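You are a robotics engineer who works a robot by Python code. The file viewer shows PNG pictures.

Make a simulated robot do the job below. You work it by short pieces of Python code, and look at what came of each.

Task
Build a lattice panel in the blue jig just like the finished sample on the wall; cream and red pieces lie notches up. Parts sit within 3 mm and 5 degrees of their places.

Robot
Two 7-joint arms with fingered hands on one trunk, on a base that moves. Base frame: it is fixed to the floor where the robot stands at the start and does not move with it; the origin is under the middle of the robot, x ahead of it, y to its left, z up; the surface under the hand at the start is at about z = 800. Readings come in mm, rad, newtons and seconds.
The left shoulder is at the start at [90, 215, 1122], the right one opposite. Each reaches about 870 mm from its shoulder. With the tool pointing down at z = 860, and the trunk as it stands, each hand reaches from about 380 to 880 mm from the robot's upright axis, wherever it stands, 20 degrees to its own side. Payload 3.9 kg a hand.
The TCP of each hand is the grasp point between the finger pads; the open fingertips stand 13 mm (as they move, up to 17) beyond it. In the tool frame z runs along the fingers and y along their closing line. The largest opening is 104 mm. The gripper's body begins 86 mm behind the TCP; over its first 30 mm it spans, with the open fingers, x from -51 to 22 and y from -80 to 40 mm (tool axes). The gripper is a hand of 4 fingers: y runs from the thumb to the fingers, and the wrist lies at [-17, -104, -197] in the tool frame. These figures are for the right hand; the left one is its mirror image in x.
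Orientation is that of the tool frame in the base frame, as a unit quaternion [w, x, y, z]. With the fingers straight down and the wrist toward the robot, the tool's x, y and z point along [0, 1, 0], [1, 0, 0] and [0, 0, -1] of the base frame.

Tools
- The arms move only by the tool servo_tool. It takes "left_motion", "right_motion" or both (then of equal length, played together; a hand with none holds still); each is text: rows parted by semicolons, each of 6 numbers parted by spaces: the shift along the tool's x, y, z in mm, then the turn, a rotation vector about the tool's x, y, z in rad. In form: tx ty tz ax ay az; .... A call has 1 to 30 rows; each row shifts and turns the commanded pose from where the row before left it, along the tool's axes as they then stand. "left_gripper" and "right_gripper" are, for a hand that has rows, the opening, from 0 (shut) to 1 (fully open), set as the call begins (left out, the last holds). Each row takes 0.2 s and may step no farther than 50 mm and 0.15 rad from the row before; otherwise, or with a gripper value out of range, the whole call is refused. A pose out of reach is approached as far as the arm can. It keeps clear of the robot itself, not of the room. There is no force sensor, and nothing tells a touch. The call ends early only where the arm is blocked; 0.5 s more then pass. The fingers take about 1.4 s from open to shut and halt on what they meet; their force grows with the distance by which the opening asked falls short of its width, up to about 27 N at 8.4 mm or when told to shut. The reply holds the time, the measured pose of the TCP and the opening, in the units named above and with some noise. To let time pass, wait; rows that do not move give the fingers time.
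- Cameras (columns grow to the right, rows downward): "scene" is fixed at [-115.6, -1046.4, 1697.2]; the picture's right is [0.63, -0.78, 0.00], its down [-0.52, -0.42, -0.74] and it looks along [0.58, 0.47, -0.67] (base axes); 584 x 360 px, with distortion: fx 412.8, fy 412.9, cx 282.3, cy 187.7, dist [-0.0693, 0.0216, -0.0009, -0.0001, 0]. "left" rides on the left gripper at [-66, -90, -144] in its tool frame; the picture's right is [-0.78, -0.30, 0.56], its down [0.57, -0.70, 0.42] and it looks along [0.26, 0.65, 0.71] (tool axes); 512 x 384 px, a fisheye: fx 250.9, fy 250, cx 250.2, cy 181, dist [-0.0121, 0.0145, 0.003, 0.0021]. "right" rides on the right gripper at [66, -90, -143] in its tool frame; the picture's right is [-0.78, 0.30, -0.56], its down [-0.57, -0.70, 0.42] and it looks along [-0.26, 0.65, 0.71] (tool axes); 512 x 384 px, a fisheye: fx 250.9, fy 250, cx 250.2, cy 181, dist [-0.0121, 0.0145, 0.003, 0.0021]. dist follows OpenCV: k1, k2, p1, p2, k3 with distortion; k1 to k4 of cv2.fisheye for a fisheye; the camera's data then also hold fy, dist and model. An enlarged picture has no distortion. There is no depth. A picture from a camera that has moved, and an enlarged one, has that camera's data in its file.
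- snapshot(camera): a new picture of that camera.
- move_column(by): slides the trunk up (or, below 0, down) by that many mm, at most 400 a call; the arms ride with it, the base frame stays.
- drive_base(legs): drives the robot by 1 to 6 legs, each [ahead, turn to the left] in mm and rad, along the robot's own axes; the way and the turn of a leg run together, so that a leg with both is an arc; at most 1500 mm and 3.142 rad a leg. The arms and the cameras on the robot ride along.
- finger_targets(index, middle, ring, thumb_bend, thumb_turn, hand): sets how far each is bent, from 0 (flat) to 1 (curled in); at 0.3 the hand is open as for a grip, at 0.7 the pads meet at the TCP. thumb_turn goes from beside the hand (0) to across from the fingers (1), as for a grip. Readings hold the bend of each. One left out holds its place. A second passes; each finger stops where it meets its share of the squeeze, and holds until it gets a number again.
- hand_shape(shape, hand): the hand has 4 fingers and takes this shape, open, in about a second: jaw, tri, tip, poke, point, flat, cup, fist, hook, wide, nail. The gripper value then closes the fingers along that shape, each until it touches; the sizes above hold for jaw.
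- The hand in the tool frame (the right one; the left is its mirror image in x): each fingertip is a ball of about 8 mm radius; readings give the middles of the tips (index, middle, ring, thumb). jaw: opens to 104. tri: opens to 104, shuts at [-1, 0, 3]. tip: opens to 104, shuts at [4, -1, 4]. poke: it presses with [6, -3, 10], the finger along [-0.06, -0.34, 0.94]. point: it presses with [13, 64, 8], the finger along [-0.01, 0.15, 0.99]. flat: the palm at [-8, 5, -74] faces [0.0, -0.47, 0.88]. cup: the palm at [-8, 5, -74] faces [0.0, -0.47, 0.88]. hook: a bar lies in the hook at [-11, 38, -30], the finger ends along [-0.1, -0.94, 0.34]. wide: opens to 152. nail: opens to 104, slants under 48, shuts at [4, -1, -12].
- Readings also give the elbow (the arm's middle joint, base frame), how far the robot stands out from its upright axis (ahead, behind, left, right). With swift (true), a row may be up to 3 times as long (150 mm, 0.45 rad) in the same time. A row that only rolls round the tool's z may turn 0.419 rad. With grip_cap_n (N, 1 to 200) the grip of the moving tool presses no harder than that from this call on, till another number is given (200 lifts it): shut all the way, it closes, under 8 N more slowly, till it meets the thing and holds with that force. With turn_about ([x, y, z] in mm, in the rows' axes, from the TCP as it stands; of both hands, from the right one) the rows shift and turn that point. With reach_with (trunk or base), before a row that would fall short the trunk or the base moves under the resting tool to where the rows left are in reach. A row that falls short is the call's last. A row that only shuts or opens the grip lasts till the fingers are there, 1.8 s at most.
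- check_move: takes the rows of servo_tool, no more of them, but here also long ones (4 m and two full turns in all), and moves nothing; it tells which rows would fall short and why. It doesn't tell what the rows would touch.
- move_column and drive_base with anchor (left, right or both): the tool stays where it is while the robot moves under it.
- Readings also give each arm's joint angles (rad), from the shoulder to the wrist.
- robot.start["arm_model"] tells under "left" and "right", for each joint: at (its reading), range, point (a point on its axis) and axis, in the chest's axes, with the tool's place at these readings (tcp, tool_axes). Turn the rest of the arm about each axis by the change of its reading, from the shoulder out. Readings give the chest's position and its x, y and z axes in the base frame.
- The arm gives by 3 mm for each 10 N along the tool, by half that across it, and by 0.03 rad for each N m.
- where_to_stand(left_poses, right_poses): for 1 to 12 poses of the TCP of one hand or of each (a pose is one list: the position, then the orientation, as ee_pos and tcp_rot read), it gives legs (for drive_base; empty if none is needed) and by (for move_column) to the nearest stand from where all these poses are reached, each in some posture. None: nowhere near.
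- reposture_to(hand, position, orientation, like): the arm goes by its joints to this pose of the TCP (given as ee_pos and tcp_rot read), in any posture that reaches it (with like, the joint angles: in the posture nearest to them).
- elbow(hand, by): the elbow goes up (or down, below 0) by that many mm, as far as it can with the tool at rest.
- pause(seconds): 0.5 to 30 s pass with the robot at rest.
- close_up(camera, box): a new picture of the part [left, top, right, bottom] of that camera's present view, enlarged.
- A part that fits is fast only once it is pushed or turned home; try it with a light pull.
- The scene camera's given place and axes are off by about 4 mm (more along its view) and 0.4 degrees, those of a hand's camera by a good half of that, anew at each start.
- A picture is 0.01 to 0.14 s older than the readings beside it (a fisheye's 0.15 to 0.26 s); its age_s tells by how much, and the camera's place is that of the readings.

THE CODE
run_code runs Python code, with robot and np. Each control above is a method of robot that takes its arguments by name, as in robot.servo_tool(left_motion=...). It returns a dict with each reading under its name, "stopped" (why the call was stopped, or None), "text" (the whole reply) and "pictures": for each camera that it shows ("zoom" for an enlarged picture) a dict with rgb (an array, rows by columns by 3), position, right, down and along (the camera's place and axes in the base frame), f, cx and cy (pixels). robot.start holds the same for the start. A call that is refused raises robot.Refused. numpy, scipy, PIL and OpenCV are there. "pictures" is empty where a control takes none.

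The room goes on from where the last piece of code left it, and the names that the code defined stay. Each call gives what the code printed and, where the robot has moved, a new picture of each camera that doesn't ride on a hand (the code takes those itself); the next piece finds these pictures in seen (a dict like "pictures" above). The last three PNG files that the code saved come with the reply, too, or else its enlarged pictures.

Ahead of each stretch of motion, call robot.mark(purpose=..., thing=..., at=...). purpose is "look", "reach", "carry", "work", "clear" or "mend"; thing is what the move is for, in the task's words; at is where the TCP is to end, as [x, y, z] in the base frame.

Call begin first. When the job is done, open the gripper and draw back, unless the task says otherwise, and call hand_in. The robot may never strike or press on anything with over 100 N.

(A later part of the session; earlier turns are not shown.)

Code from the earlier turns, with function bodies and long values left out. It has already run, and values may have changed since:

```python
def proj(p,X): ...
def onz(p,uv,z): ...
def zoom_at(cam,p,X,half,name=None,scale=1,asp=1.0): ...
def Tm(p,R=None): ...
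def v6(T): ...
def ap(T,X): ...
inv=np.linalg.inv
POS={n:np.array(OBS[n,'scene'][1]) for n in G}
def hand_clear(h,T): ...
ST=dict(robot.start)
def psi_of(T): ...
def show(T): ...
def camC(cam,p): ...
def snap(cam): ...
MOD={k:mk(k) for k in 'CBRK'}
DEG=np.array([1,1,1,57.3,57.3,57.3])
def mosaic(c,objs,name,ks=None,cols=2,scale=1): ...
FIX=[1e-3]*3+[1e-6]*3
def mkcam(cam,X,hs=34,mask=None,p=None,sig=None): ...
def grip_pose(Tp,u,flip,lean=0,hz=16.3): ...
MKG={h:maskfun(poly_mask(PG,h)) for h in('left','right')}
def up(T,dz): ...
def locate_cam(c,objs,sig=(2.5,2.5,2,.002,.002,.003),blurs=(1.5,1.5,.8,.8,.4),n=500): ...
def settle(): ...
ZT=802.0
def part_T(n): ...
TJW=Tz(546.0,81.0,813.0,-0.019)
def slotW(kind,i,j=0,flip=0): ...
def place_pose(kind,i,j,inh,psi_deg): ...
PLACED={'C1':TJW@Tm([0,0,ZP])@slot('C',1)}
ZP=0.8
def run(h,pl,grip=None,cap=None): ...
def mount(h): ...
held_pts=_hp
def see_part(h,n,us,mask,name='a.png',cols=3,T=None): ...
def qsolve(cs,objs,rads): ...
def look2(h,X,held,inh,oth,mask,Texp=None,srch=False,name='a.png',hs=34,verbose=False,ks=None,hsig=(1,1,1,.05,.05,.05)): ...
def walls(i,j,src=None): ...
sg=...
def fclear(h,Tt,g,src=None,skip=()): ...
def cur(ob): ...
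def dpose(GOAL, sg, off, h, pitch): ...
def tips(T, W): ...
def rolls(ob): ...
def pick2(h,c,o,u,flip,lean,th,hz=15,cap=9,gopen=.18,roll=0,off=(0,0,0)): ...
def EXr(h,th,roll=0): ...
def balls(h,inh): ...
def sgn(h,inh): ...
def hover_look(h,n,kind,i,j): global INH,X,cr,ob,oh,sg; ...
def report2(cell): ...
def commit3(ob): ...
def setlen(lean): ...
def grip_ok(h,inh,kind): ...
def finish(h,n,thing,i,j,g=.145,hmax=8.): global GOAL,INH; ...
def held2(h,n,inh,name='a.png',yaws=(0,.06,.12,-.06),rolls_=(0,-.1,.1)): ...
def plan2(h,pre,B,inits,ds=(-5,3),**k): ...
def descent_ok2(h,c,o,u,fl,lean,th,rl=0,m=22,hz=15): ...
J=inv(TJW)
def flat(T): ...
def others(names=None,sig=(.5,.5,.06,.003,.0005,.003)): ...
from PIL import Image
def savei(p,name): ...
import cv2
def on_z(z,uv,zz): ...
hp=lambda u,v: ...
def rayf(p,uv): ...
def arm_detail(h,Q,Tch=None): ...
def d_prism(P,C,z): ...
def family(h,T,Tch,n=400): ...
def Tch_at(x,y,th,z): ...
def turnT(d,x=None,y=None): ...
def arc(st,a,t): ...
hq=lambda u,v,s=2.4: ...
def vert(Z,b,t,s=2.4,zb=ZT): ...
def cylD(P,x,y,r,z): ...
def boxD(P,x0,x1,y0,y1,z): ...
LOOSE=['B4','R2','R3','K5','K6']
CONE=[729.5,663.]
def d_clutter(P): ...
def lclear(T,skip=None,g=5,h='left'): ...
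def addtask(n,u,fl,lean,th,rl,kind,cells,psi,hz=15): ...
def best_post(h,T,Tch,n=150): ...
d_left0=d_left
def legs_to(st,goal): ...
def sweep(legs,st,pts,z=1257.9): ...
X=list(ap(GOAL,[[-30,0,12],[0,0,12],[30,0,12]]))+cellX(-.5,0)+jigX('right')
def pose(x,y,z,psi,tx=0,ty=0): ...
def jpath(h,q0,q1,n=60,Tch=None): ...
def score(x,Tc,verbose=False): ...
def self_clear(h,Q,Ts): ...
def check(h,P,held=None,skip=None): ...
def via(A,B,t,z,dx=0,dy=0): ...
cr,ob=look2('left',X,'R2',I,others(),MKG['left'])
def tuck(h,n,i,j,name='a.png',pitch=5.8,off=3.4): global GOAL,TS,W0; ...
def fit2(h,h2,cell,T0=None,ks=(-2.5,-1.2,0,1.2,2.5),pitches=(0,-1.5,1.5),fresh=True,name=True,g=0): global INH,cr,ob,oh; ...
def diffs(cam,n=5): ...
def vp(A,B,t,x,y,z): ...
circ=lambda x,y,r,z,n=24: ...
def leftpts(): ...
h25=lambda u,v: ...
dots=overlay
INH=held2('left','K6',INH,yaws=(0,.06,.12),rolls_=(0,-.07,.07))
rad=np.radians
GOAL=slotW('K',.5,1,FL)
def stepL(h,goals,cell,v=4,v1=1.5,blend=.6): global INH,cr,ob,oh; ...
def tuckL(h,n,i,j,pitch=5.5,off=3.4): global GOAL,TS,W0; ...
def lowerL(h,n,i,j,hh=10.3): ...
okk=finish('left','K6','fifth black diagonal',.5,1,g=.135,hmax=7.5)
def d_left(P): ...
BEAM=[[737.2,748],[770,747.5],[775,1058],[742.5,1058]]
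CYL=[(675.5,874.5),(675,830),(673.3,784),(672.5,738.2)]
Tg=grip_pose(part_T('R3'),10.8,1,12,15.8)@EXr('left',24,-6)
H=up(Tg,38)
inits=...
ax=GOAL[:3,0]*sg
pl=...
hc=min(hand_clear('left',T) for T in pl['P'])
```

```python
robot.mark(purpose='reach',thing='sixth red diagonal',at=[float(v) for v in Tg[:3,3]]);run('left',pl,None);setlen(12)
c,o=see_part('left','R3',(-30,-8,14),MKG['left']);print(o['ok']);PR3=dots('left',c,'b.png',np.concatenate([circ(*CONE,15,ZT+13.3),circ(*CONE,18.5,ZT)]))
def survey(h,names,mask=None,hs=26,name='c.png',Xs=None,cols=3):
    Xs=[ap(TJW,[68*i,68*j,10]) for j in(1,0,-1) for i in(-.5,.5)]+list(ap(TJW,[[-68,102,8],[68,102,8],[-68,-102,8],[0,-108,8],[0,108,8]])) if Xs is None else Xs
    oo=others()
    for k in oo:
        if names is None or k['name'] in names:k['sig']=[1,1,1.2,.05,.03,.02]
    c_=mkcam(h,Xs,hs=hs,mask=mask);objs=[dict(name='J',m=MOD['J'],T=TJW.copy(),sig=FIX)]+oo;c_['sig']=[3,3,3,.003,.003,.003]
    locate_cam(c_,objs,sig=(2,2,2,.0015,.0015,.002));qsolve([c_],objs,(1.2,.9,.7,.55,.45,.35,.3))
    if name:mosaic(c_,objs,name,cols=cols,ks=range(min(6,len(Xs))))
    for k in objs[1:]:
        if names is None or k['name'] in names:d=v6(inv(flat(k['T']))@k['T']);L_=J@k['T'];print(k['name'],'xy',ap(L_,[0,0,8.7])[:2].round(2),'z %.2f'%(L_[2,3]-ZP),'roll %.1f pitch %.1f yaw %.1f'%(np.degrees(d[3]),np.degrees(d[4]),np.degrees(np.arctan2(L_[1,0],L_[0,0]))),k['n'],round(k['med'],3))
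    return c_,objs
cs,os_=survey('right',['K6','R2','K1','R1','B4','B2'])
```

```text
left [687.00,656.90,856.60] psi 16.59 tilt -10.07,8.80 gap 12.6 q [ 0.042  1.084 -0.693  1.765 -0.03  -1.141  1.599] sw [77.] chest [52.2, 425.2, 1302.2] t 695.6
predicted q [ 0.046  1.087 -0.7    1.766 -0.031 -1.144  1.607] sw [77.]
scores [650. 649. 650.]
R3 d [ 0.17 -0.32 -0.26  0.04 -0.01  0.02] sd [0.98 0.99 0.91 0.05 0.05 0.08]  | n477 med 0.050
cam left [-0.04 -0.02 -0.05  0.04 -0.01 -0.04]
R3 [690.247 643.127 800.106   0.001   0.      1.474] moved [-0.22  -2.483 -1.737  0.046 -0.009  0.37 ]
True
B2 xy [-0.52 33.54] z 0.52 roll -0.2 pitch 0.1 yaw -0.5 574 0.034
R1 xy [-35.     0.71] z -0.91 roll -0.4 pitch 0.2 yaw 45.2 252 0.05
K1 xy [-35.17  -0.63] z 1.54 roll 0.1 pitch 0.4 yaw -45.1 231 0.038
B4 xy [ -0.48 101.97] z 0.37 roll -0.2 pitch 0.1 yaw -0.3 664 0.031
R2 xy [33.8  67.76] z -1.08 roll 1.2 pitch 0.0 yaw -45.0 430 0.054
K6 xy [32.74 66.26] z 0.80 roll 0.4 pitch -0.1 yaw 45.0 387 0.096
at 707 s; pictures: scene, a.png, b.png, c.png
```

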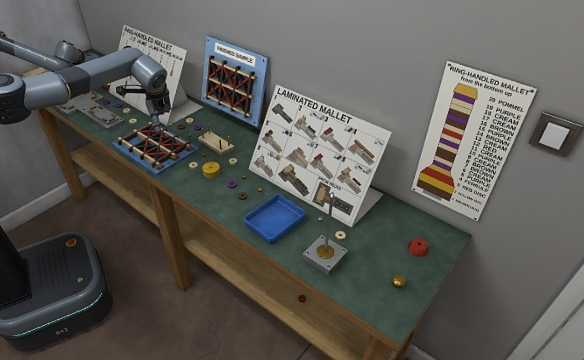

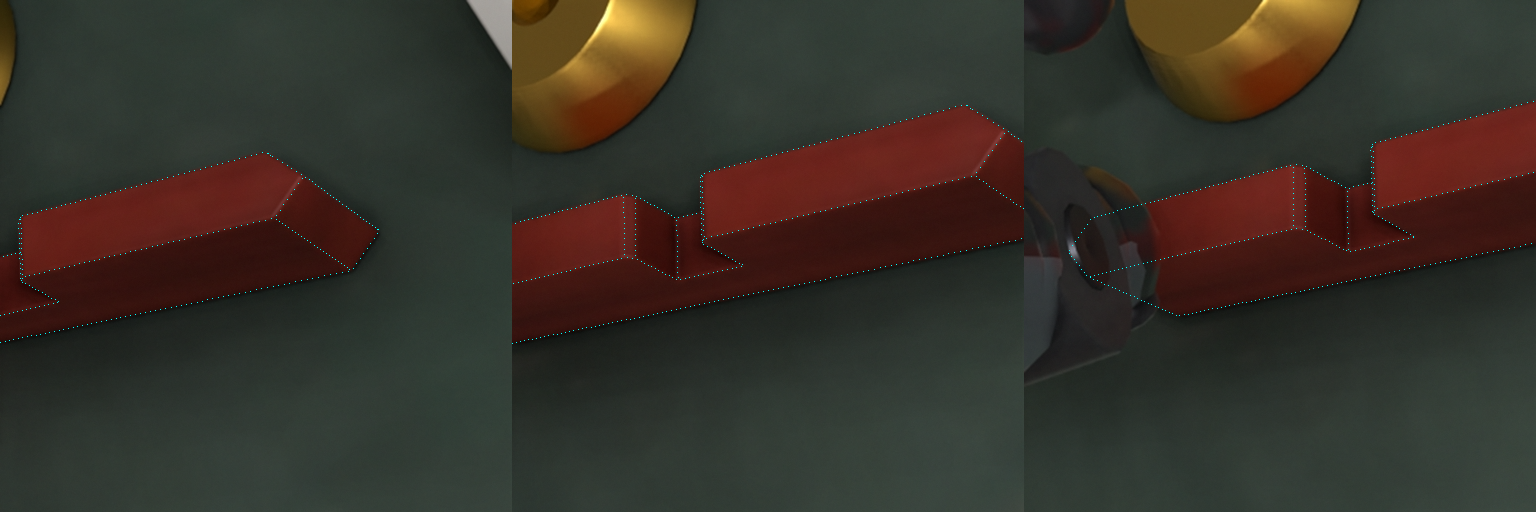

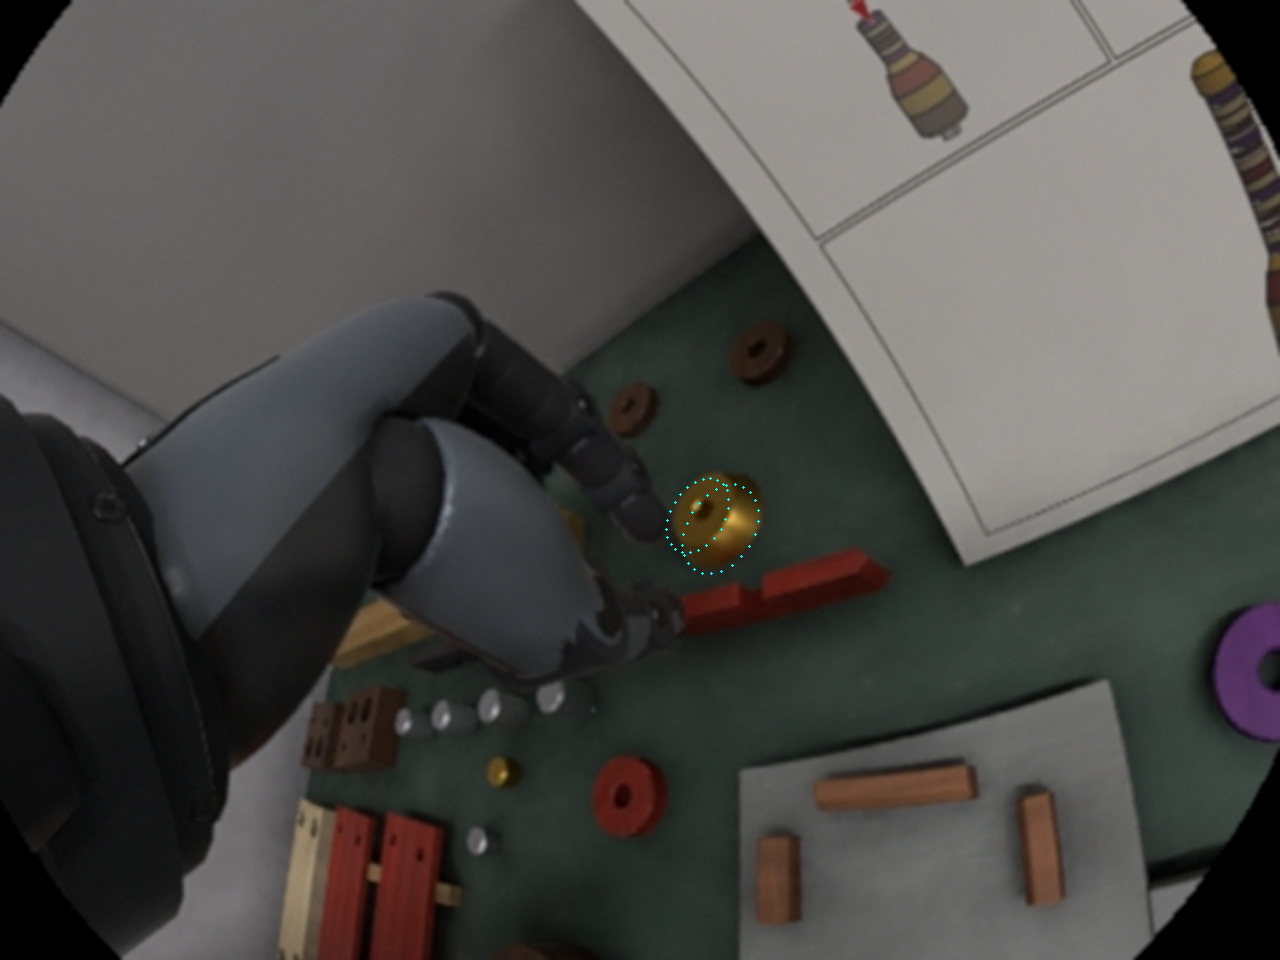

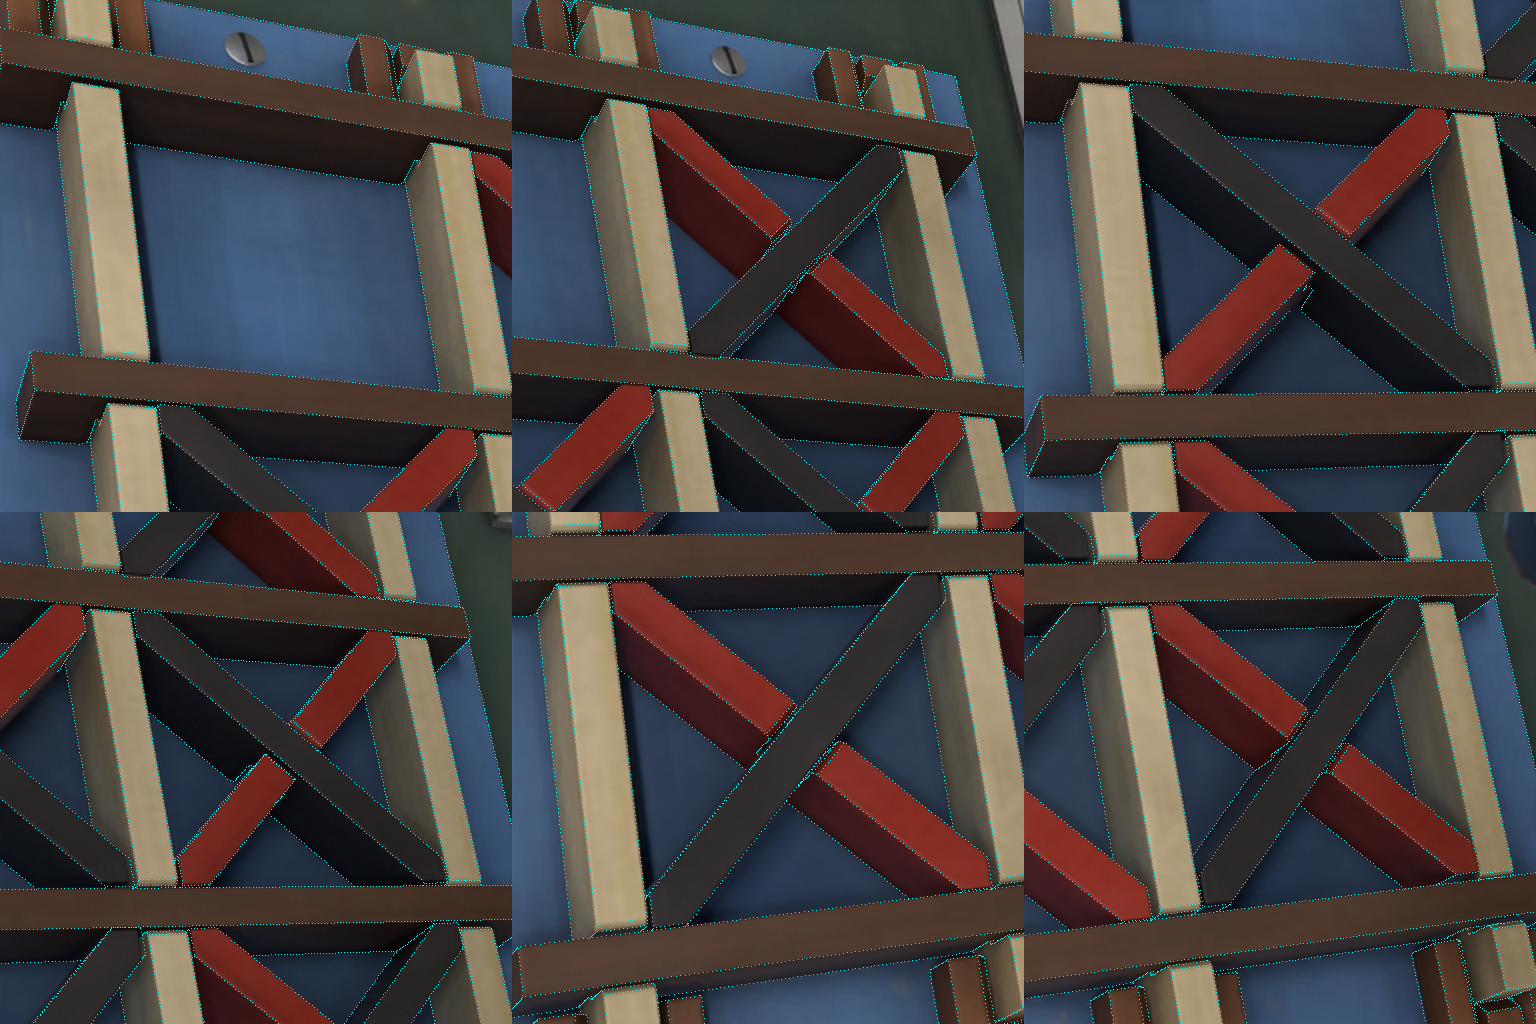

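```python
dz=o['T'][2,3]-ZT;cc=onz(PR3,h25(703,508),ZT+13+dz);print('cap',cc.round(1));CONE[:]=cc[:2]
Tg=grip_pose(o['T'],10.8,1,12,16.6)@EXr('left',24,-6);print(lclear(Tm([0,0,-dz-.8])@Tg,'R3',g=4))
if descent_ok2('left',c,o,10.8,1,12,24,-6):
    INH=pick2('left',c,o,10.8,1,12,24,hz=16.6,cap=9,gopen=None,roll=-6);settle();VIS=1
    INH=held2('left','R3',INH,yaws=(0,.06,.12),rolls_=(0,-.07,.07));print(ST['left_finger_gap'],grip_ok('left',INH,'R'))
```

```text
cap [733.3 663.9 813.1]
{'cap': (3.8, 1), 'grey': (17.9, 14), 'table': (2.0, 5)}
left rows 3 ik True arm clear 52 bench hand (48, 'lsign') lim 0.79 q [ 0.067  1.003 -0.745  1.627 -0.1   -1.079  1.642] swivel [76.]
left [689.10,655.70,818.20] psi 17.16 tilt -10.27,8.72 gap 12.6 q [ 0.068  1.005 -0.749  1.637 -0.101 -1.087  1.646] sw [76.] chest [52.3, 426.8, 1303.6] t 711.1
[[-6.6, 6.8, 4.7], [2.2, -10.4, 1.7]]
[344. 345. 345. 345. 345. 341. 345. 342. 345.] n 225 0.083 change [ 0.191 -0.005  1.455 -1.996  2.611 -8.119] balls [[11.3, -6.2, 11.5], [9.1, 12.1, 13.4]] normal [ 0.521 -0.853 -0.038] sd [0.13 0.06 0.12 0.12 0.09 0.06]
2.9 True
at 716 s; pictures: scene, a.png
```

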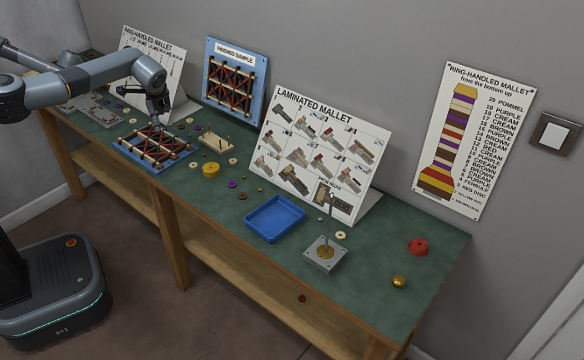

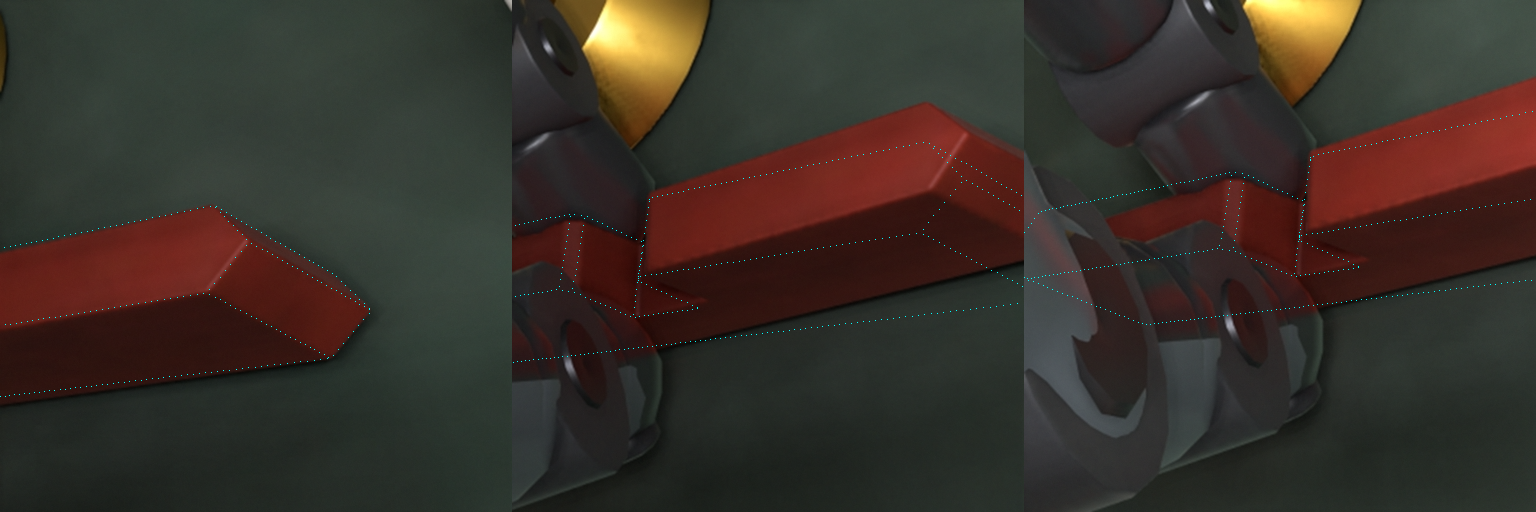

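```python
def watch(h,n=6,name='b.png',u=-14):
    p=snap(h);T=camC(h,p)@inv(mount(h))@INH;ims=[]
    for k in range(n):
        z=zoom_at(h,p,ap(T,[u*sgn(h,INH),0,9]),44);ims.append(np.asarray(z['rgb']).astype(np.uint8))
    print([round(float(np.abs(cv2.GaussianBlur(a.astype(float),(0,0),2)-cv2.GaussianBlur(ims[-1].astype(float),(0,0),2)).mean()),2) for a in ims])
    Image.fromarray(np.vstack([np.hstack(ims[:3]),np.hstack(ims[3:6])])).save(name)
watch('left');INH=held2('left','R3',INH,yaws=(0,-.05,-.1,.05),rolls_=(0,-.07,.07));print(ST['left_finger_gap'],grip_ok('left',INH,'R'))
```

```text
[2.38, 0.68, 1.72, 0.32, 5.12, 0.0]
[570. 570. 570. 569. 569. 563. 568. 568. 569. 571. 571. 571.] n 337 0.03 change [-0.824 -0.505  0.427 -2.603  0.126  5.407] balls [[11.5, -7.3, 10.8], [11.0, 11.0, 13.6]] normal [ 0.431 -0.902 -0.018] sd [0.12 0.05 0.11 0.09 0.08 0.06]
2.9 False
at 725 s; pictures: b.png, a.png
```

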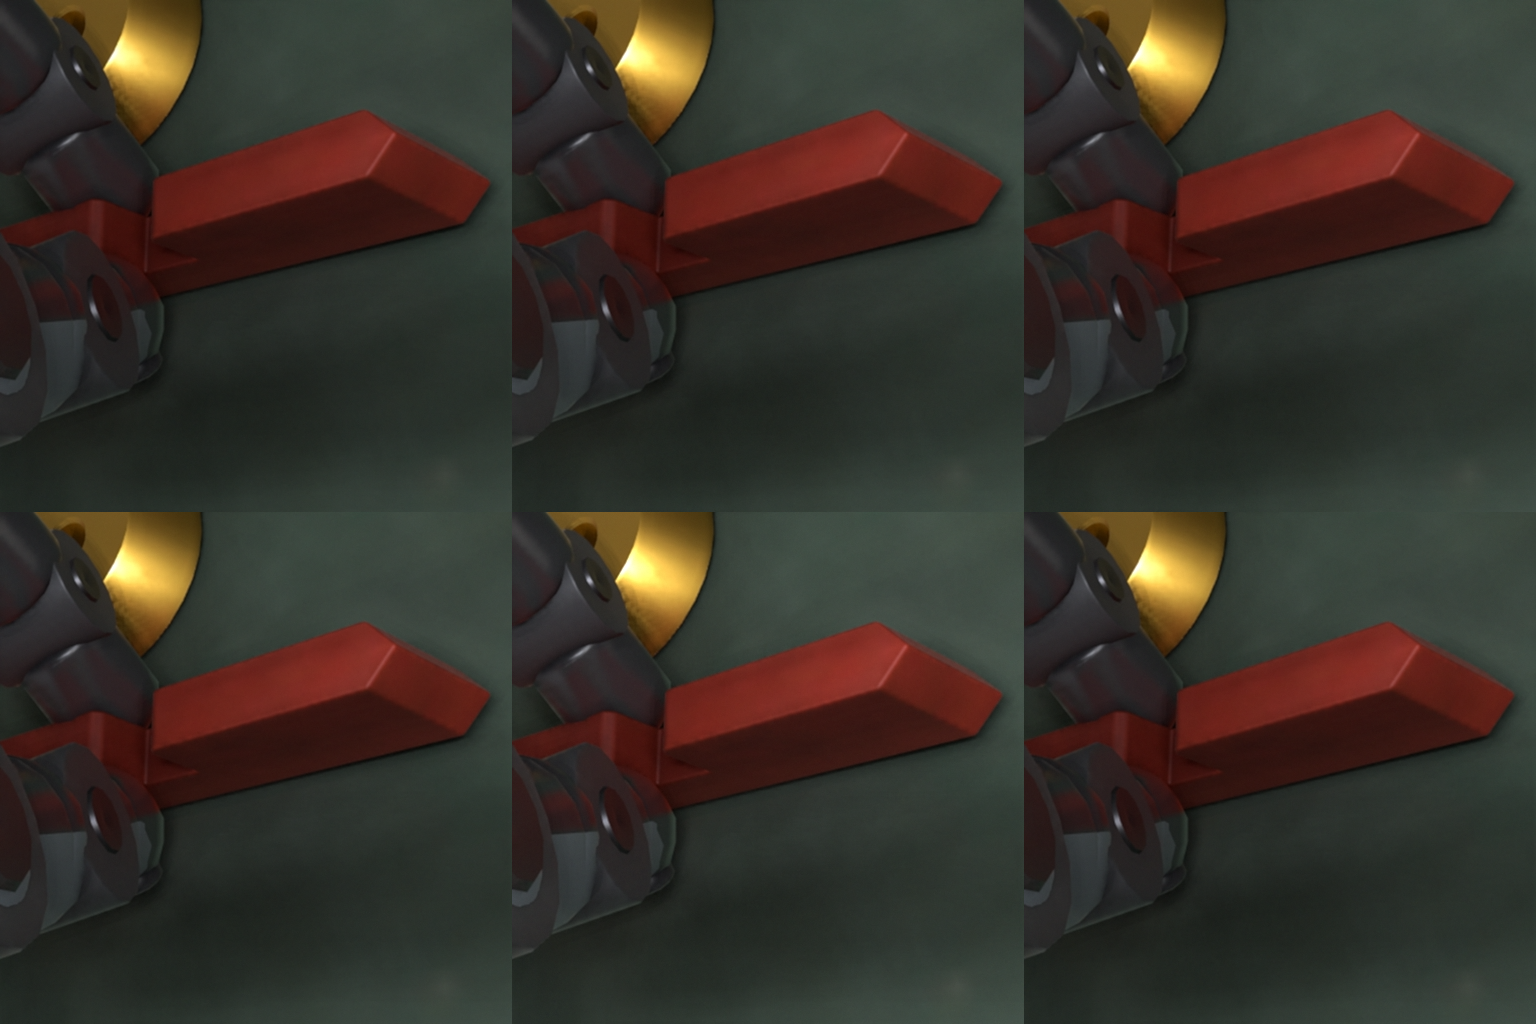

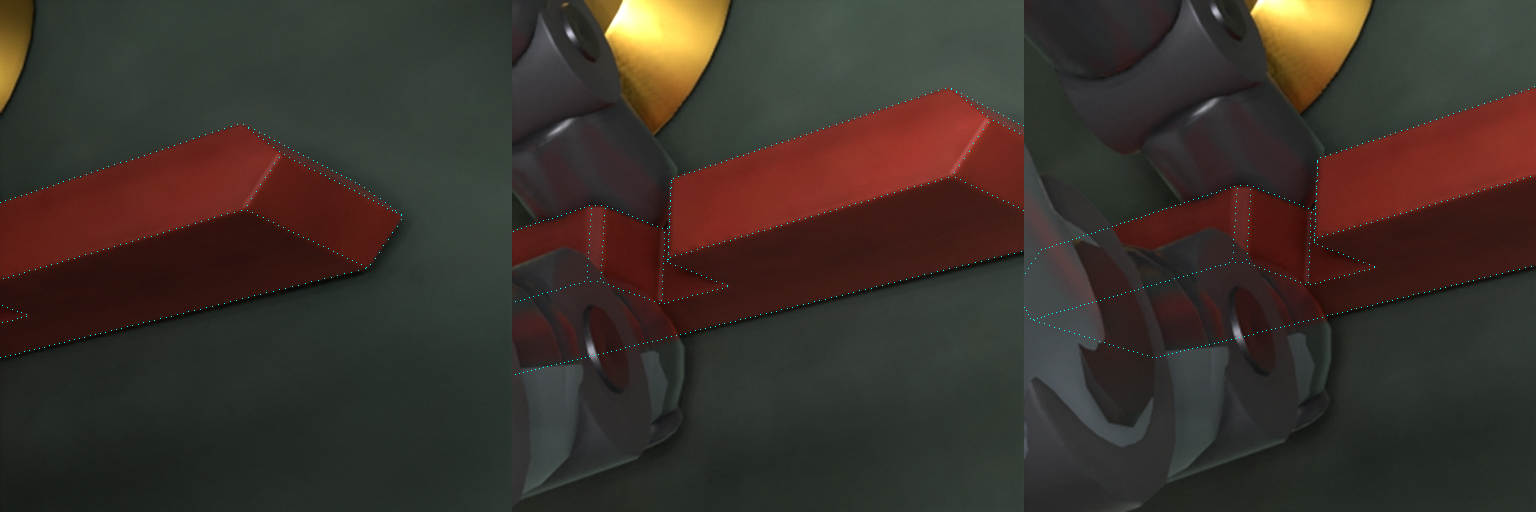

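```python
Tp,FL=place_pose('R',-.5,1,INH,-111);GOAL=slotW('R',-.5,1,FL);print(show(Tp))
inits=[[[630,590,905,rad(0),-.1,.15],[590,450,905,rad(-40),-.15,.2],[550,270,900,rad(-85),-.15,.2]],[[630,590,905,rad(-5),0,.15],[590,450,905,rad(-45),-.25,.2],[550,270,900,rad(-90),-.3,.2]]]
pl=plan2('left',[(-.5,0,14)],up(Tp,32),inits,held=held_pts('R',INH),tail=Tp,upA=28,upB=26,psiB=psi_of(Tp),nv=3,gen=20,swt=65,sww=.002,tiltw=8)
r=check('left',pl['P'],held_pts('R',INH),'R3');hc=min(hand_clear('left',T) for T in pl['P']);print([show(T) for T in pl['P'][::2]],hc)
if pl['rb'] and r['lim']>.15 and r['arm']>30 and r['other']>50 and min(v[0] for v in r['held'].values())>12 and hc[0]>30:
    robot.mark(purpose='carry',thing='sixth red diagonal',at=[float(v) for v in Tp[:3,3]]);run('left',pl);LOOSE.remove('R3')
    hover_look('left','R3','R',-.5,1);print(balls('left',INH),sg,ST['left_finger_gap'])
    print([(o_['name'],(v6(J@o_['T'])*DEG).round(2).tolist(),o_['n'],round(o_['med'],3)) for o_ in ob if o_['n']>100])
```

```text
[523.70,141.32,829.80] psi -111.55 tilt -7.34,13.25
[np.float64(10.4), np.float64(11.0)]
cost 10.4 rows 22 arm 68 hand 40 clut 16 self 132 held 18 lim 0.53(j4) err 0.002 sw 72 zmax 934 tilt 13 [ 0.846  0.454 -1.312  1.414  1.219 -0.501 -0.657] [[633.4, 575.77, 940.63, -0.19, 0.06, 0.14], [609.09, 443.44, 930.87, -0.79, 0.09, 0.07], [578.42, 302.99, 915.06, -1.39, 0.05, 0.05]]
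robust True [(-5, 65, np.float64(0.36), 68), (3, 65, np.float64(0.35), 74)]
{'rows': 22, 'arm': 65, 'lim': 0.35, 'other': 95, 'sw': [76.0, 76.0, 71.0], 'q': [0.87, 0.5, -1.29, 1.51, 1.18, -0.55, -0.58], 'hand': {'cap': (4.7, 0.0), 'grey': (16.3, 0.0)}, 'held': {'lsign': (23, 0.0), 'cap': (23, 0.0), 'panel': (16, 22.0), 'blue': (34, 22.0)}}
['[687.88,656.41,818.18] psi 17.15 tilt -10.37,8.59', '[684.93,652.75,854.44] psi 15.90 tilt -9.74,8.57', '[660.61,614.62,898.67] psi 3.03 tilt -3.53,8.30', '[638.99,568.89,925.00] psi -11.12 tilt 1.41,7.60', '[623.40,515.59,933.61] psi -25.93 tilt 3.90,6.30', '[611.16,457.71,931.27] psi -40.97 tilt 4.59,4.85', '[598.74,397.64,925.40] psi -56.04 tilt 4.29,3.80', '[583.93,334.83,917.97] psi -71.00 tilt 2.97,3.84', '[565.28,268.33,908.53] psi -85.59 tilt 0.25,5.76', '[543.64,200.49,896.58] psi -99.55 tilt -3.59,9.38', '[527.42,152.29,882.57] psi -109.31 tilt -6.64,12.51', '[523.70,141.32,861.80] psi -111.55 tilt -7.34,13.25'] (39, 'lsign')
left [523.60,140.70,862.00] psi -111.53 tilt -7.20,13.19 gap 2.7 q [ 0.873  0.508 -1.292  1.511  1.189 -0.55  -0.578] sw [72.] chest [51.7, 427.6, 1302.4] t 733.5
predicted q [ 0.866  0.505 -1.288  1.511  1.18  -0.549 -0.579] sw [72.]
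[689. 688. 688. 688. 688. 688. 689. 689. 689.] n 310 0.044 change [ 0.309  0.305  0.289  2.738 -0.477  0.584] balls [[11.2, -7.2, 10.8], [9.4, 11.0, 12.0]] normal [ 0.432 -0.899 -0.067] sd [0.14 0.07 0.13 0.11 0.1  0.07]
J n1253 0.056; C1 n75 0.054; C2 n304 0.038; C3 n1161 0.052; B1 n192 0.052; B2 n325 0.039; B3 n164 0.058; R6 n76 0.025; K3 n96 0.069; R1 n120 0.053; K1 n146 0.060; B4 n390 0.032; R2 n187 0.068; K6 n80 0.026; R3 n297 0.115;
in hand change [ 0.418 -0.882 -0.699 -0.346  0.073 -0.813] sd [0.225 0.121 0.2   0.158 0.114 0.115]
tool vs expected [ 1.366 -0.07   0.732  0.199 -0.16   0.036]
vs slot [ 2.031  0.136 31.193  2.512 -0.157 -0.244] {'C1': -0.1, 'C2': 0.0, 'C3': -0.0, 'B1': 0.1, 'B2': 0.2, 'B3': -0.1, 'R6': 0.2, 'K3': -0.1, 'R1': 0.0, 'K1': 0.5, 'B4': 0.2, 'R2': 0.3, 'K6': 0.2}
[[11.2, -7.2, 10.8], [9.4, 11.0, 12.0]] 1.0 2.7
[('J', [0.0, 0.0, -0.0, -0.0, 0.0, 0.0], 1253, 0.056), ('C2', [-0.25, 0.21, 0.83, 0.03, -0.02, -89.98], 304, 0.038), ('C3', [-68.47, 0.45, 0.79, -0.02, 0.05, -90.05], 1161, 0.052), ('B1', [-0.23, -34.04, 0.83, 0.12, -0.01, -0.31], 192, 0.052), ('B2', [-0.38, 33.82, 0.85, 0.22, -0.02, -0.63], 325, 0.039), ('B3', [-0.16, -101.75, 0.83, -0.0, -0.12, 179.84], 164, 0.058), ('R1', [-35.27, 0.3, 0.84, 0.06, -0.03, 45.13], 120, 0.053), ('K1', [-35.09, 0.67, 0.74, 0.52, -0.09, -45.03], 146, 0.06), ('B4', [-0.38, 102.29, 0.82, 0.16, -0.01, -0.4], 390, 0.032), ('R2', [33.05, 66.92, 0.82, 0.36, 0.1, -45.24], 187, 0.068), ('R3', [-32.47, 66.66, 31.99, 2.32, -1.14, -45.24], 297, 0.115)]
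at 746 s; pictures: scene, a.png
```

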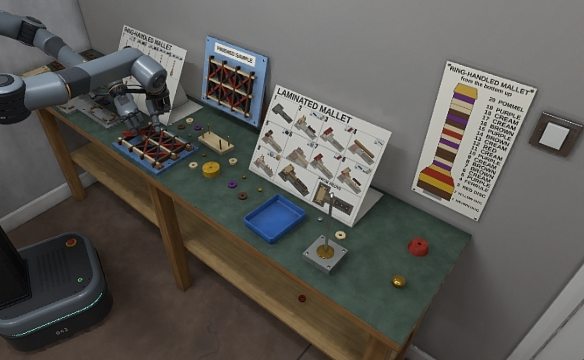

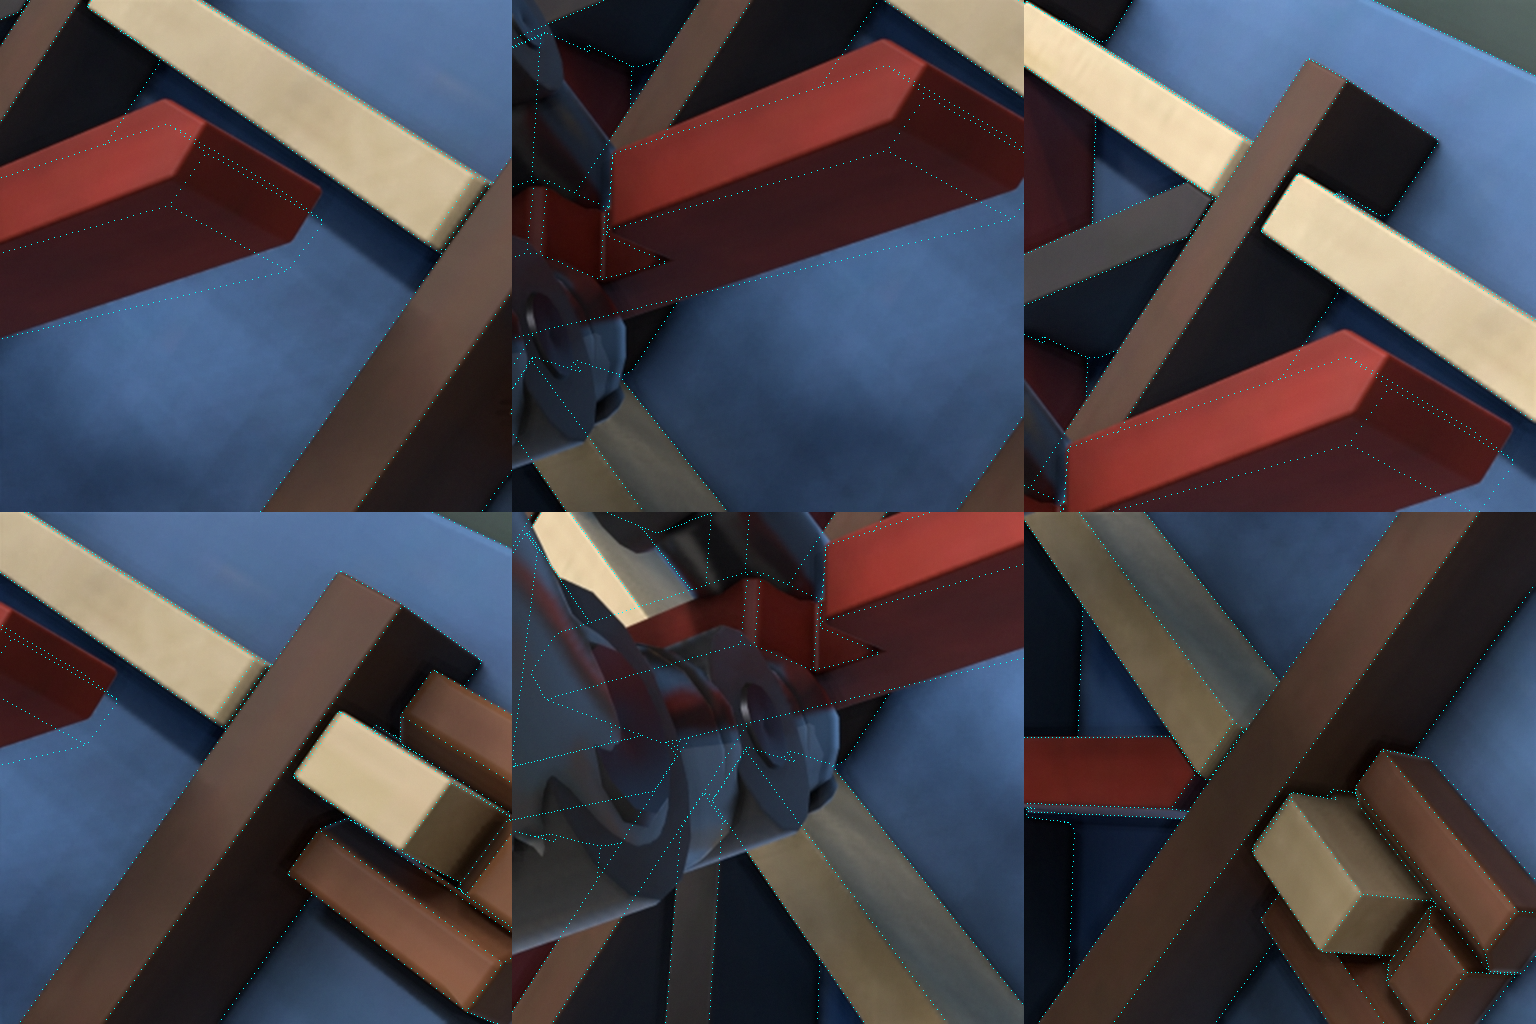

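```python
def track(h,n=20):
    p=snap(h);T=camC(h,p)@inv(mount(h))@INH;G=[];s=sgn(h,INH)
    for k in range(n):
        z=zoom_at(h,p,ap(T,[-30*s,0,9]),30);G.append(cv2.GaussianBlur(np.asarray(z['rgb']).astype(np.float32),(0,0),1.2))
    uv=proj(z,ap(T,[[-39*s,0,17.4]]))[0].astype(int);x0,y0=np.clip(uv-[70,60],0,511-150);tp=G[0][y0:y0+140,x0:x0+140];out=[]
    for g in G:
        R=cv2.matchTemplate(g,tp,cv2.TM_CCOEFF_NORMED);_,mx,_,l=cv2.minMaxLoc(R);out.append((l[0]-x0,l[1]-y0))
    sc=np.linalg.norm(ap(T,[-39*s,0,17.4])-np.array(p['position']))/z['f'];print('mm/px %.3f'%sc,[(int(a),int(b)) for a,b in out]);return np.array(out)*sc
tr=track('left',24)
```

```text
mm/px 0.078 [(0, 0), (0, 0), (0, 0), (0, 0), (0, 0), (0, 0), (0, 0), (0, 0), (0, 0), (0, 0), (0, 0), (0, 0), (0, 0), (0, 0), (0, 0), (0, 0), (0, 0), (0, 0), (-6, 32), (-7, 35), (-7, 34), (-2, 26), (-2, 26), (-2, 26)]
at 762 s; pictures: 2718_zoom.png, 2719_zoom.png, 2720_zoom.png
```

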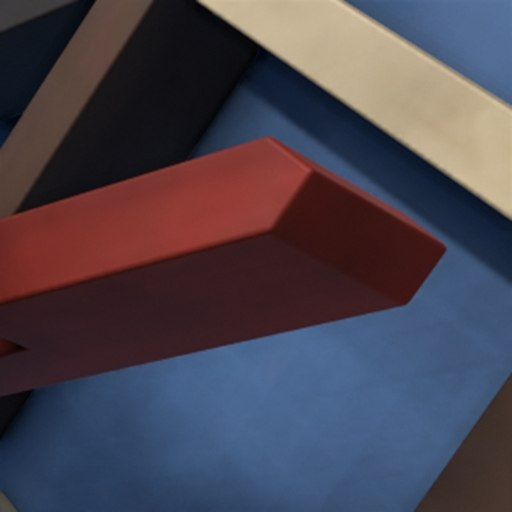

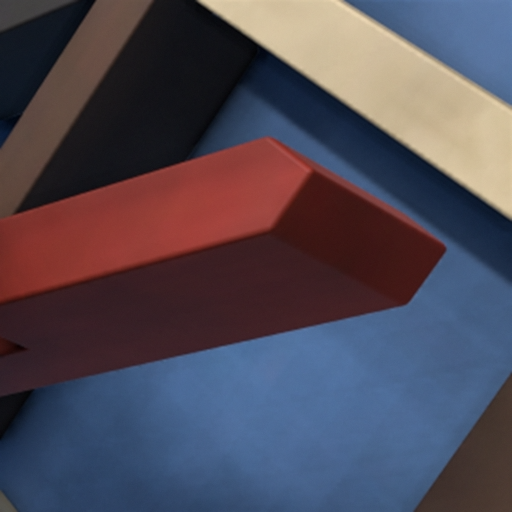

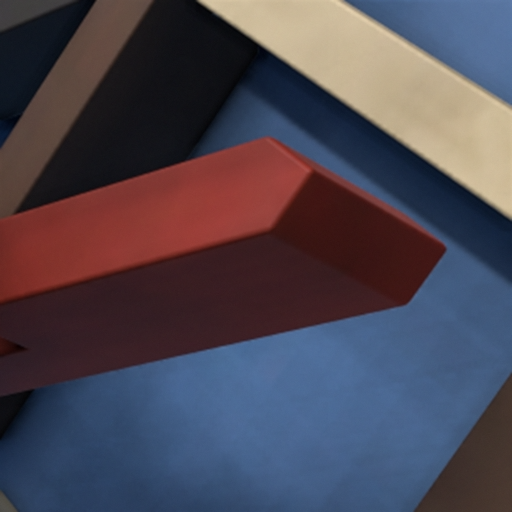

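```python
commit3(ob)
INH=held2('left','R3',INH,name=None,yaws=(0,.05,-.05),rolls_=(0,-.05));cr,ob=look2('left',X,'R3',INH,others(),MKG['left'],name=None);oh=ob[-1];print(v6(inv(GOAL)@oh['T'])*DEG,oh['med'])
if oh['med']<.07:d=tuckL('left','R3',-.5,1,pitch=5.5,off=4.)
else:mosaic(cr,ob,'a.png',cols=3,ks=range(6))
```

```text
C1 [67.79  0.38] 90.08; C2 [-0.25  0.2 ] -89.98; C3 [-68.47   0.45] -90.04; B1 [ -0.23 -34.06] -0.31; B2 [-0.38 33.79] -0.63; B3 [  -0.16 -101.76] 179.83; R4 [33.31  0.64] 45.52; K2 [33.54 -0.08] -45.44; R5 [ 33.75 -68.18] 134.75; R6 [-34.84 -68.45] -45.7; K4 [ 33.83 -67.78] -135.56; K3 [-34.36 -67.72] 45.02; R1 [-35.19   0.53] 45.81; K1 [-34.32   0.23] -44.2; B4 [ -0.39 102.27] -0.4; R2 [33.04 66.87] -45.24; K6 [33.36 67.85] 45.01; 
[482. 676. 676. 675. 675. 676.] n 305 0.044 change [-0.406 -0.289 -0.332 -0.87   0.149  2.632] balls [[11.2, -7.6, 11.1], [10.2, 10.6, 12.5]] normal [ 0.388 -0.919 -0.064] sd [0.13 0.06 0.11 0.12 0.11 0.08]
J n1255 0.055; C1 n64 0.042; C2 n304 0.037; C3 n1160 0.054; B1 n191 0.050; B2 n329 0.042; B3 n162 0.053; R6 n76 0.030; K3 n100 0.063; R1 n120 0.046; K1 n146 0.057; B4 n390 0.032; R2 n187 0.063; K6 n80 0.028; R3 n472 0.059;
in hand change [ 0.327  0.085 -0.197 -0.431 -0.126 -0.869] sd [0.11  0.052 0.097 0.101 0.097 0.069]
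[ 1.514  0.808 31.397  1.559 -0.303  2.332] 0.059
[0.69 0.68 0.98 0.99] [({'C3': -0.02, 'B4': 0.08}, 13.9), ({'C2': 1.41, 'B2': 1.93}, 21.5)]
left [520.30,144.60,849.00] psi -114.99 tilt -10.62,17.57 gap 1.9 q [ 0.827  0.529 -1.306  1.522  1.213 -0.442 -0.71 ] sw [72.] chest [51.8, 427.5, 1302.4] t 778.3
J n1057 0.047; C1 n70 0.052; C2 n263 0.051; C3 n1149 0.075; B1 n202 0.042; B2 n326 0.049; B3 n137 0.032; R4 n12 0.013; R6 n48 0.056; K3 n52 0.085; R1 n104 0.047; K1 n122 0.052; B4 n353 0.032; R2 n206 0.061; K6 n90 0.018; R3 n504 0.065;
in hand change [-0.044 -0.025 -0.036 -0.184 -0.16   0.578] sd [0.166 0.089 0.149 0.12  0.102 0.088]
tool vs expected [-0.441 -0.135 -0.254 -0.099  0.073  0.204]
[(402, [('505', '0.081'), ('267', '0.069')], [-1.4, 0.3, 18.1, -0.3, -6.2, 0.7]), (385, [('505', '0.082'), ('264', '0.076')], [-1.4, 0.3, 18.1, -0.3, -6.2, 0.7]), (383, [('505', '0.086'), ('266', '0.071')], [-1.4, 0.3, 18.1, -0.3, -6.2, 0.7])]
[({'C3': -0.07, 'B4': 0.16}, 13.6), ({'C2': 1.26, 'B2': 2.51}, 22.2)] [[10.9, -8.0, 10.9], [10.4, 11.1, 11.3]]
far gaps [1.26 2.51] {'C1': -0.0, 'C2': 0.1, 'C3': 0.7, 'B1': 0.1, 'B2': 0.4, 'B3': -0.0, 'R1': 0.0, 'K1': 0.3, 'B4': 0.1, 'R2': 0.4, 'K6': 0.2}
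at 791 s; pictures: scene, a.png, b.png
```

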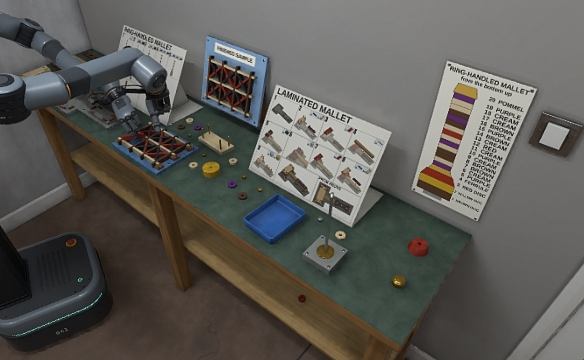

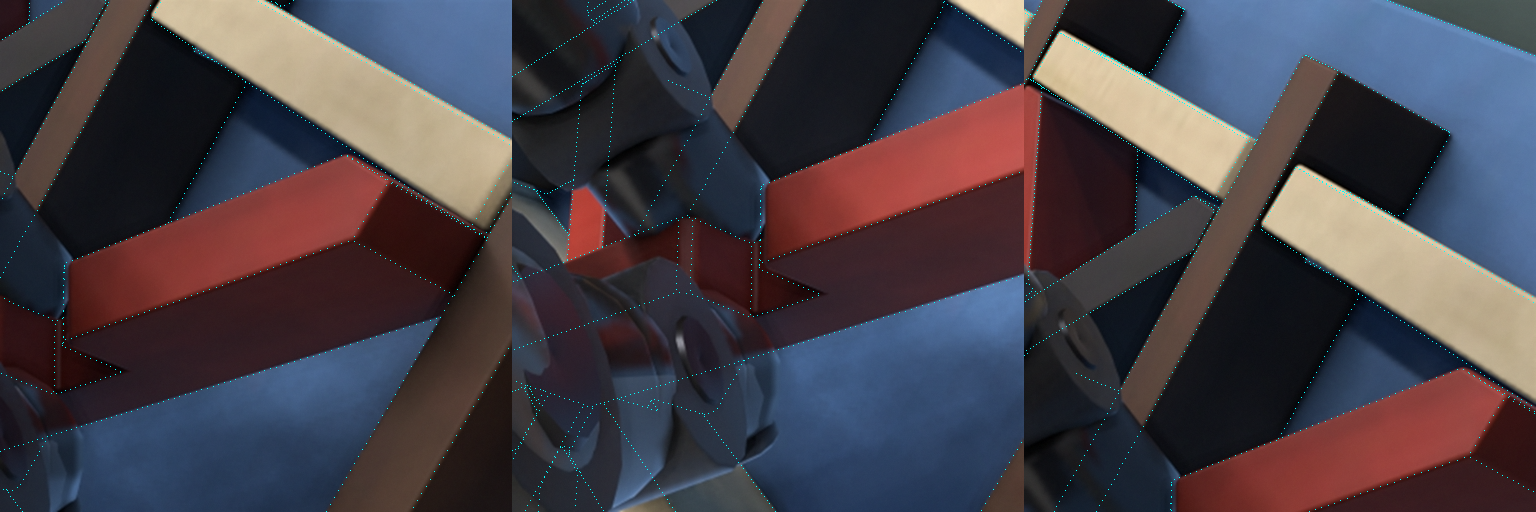

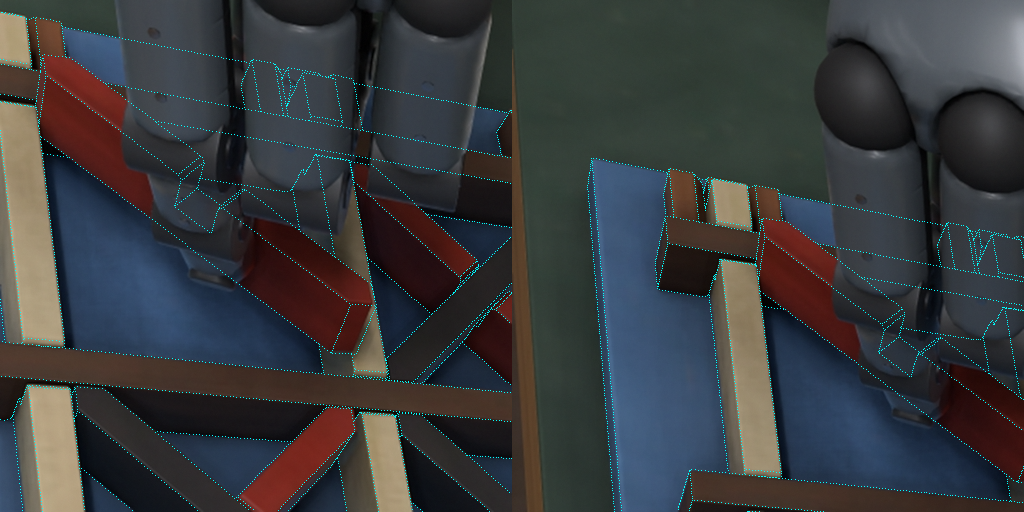

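```python
d=lowerL('left','R3',-.5,1)
tp=tips(oh['T'],walls(-.5,1,cur(ob)))
if max(tp[0][1],tp[1][1])<14.5 and np.abs(d[:2]).max()<2.2 and oh['med']<.09:
    okk=finish('left','R3','sixth red diagonal',-.5,1,g=.14,hmax=7.5);print(okk);print(rolls(ob))
```

```text
left [520.10,140.40,840.00] psi -114.48 tilt -8.26,11.79 gap 3.1 q [ 0.885  0.475 -1.302  1.422  1.388 -0.538 -0.789] sw [74.] chest [51.7, 427.3, 1302.4] t 794.4
J n1051 0.046; C1 n93 0.036; C2 n235 0.048; C3 n841 0.058; B1 n159 0.033; B2 n348 0.049; B3 n117 0.040; R6 n32 0.027; K3 n66 0.049; R1 n181 0.064; K1 n94 0.045; B4 n340 0.042; R2 n178 0.060; K6 n64 0.023; R3 n339 0.064;
in hand change [-0.934  0.742  1.485 -0.483 -0.616  0.704] sd [0.237 0.128 0.22  0.165 0.15  0.14 ]
tool vs expected [-0.271 -0.06  -1.205 -0.202 -0.087 -0.269]
[(231, [('355', '0.074'), ('248', '0.183')], [-1.8, 0.8, 13.2, -0.7, -0.5, 0.8]), (231, [('368', '0.081'), ('190', '0.135')], [-3.4, 1.5, 14.8, -1.4, -0.3, -0.3]), (229, [('348', '0.086'), ('221', '0.120')], [-1.5, 0.4, 12.7, -1.2, -0.4, 0.8])]
[({'C3': -0.29, 'B4': -0.38}, 12.8), ({'C2': 0.92, 'B2': 3.1}, 13.5)] [[12.1, -9.1, 8.9], [11.6, 9.2, 10.9]]
[({'C3': -0.39, 'B4': -0.55}, 12.8), ({'C2': 0.92, 'B2': 3.16}, 13.5)]  []
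finger room [(3, 0.1, [2.2, -2.1, -1.3, 3.4, 4.9]), (5, 1.2, [2.2, -1.2, 0.7, 5.4, 5.6]), (7, 2.1, [2.2, 0.1, 2.7, 5.5, 6.5]), (9, 3.3, [2.3, 1.7, 4.7, 5.5, 7.5])] {'C1': -0.2, 'C2': -0.0, 'C3': 0.2, 'B1': 0.1, 'B2': 0.3, 'B3': -0.0, 'K3': -0.4, 'R1': -0.2, 'K1': 0.3, 'B4': 0.1, 'R2': 0.1, 'K6': 0.4}
release height 7.0 [ 0.9 -0.5  2.3 12.8 22.8  4.9  5.9 10.4]
left [522.30,138.80,833.90] psi -115.21 tilt -7.51,11.69 gap 2.2 q [ 0.892  0.45  -1.306  1.384  1.408 -0.55  -0.824] sw [75.] chest [51.6, 427.5, 1302.4] t 809.6
J n997 0.050; C1 n96 0.042; C2 n227 0.055; C3 n1035 0.042; B1 n149 0.037; B2 n334 0.051; B3 n100 0.036; R4 n12 0.015; R6 n18 0.018; R1 n160 0.015; K1 n69 0.071; B4 n322 0.034; R2 n169 0.065; K6 n57 0.014; R3 n251 0.084;
R3 n 284 0.047 vs goal [ 0.94  -1.248  0.598 -0.528 -0.347  0.219] {'C1': -0.2, 'C2': -0.1, 'C3': 0.2, 'B1': 0.1, 'B2': 0.3, 'B3': -0.0, 'R1': 0.1, 'K1': 0.1, 'B4': 0.2, 'R2': 0.4, 'R3': -0.5} [[-7.6, 14.7, 4.9], [0.0, -15.8, 2.7]]
C1 [67.79  0.38] 90.08; C2 [-0.07 -0.56] -89.91; C3 [-68.56  -0.52] -90.03; B1 [ -0.23 -34.06] -0.31; B2 [-0.17 32.99] -0.05; B3 [  -0.16 -101.76] 179.83; R4 [33.31  0.64] 45.52; K2 [33.54 -0.08] -45.44; R5 [ 33.75 -68.18] 134.75; R6 [-34.84 -68.45] -45.7; K4 [ 33.83 -67.78] -135.56; K3 [-34.36 -67.72] 45.02; R1 [-35.19  -0.16] 44.97; K1 [-34.32   0.23] -44.2; B4 [ -0.79 101.73] -0.01; R2 [33.1 66.8] -45.34; K6 [33.36 67.85] 45.01; R3 [-34.38  66.18] -44.43; 
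True
{'C1': -0.2, 'C2': -0.1, 'C3': 0.2, 'B1': 0.1, 'B2': 0.4, 'B3': -0.0, 'R1': 0.1, 'K1': 0.0, 'B4': 0.2, 'R2': 0.4, 'R3': 0.1}
at 820 s; pictures: scene, b.png, a.png
```

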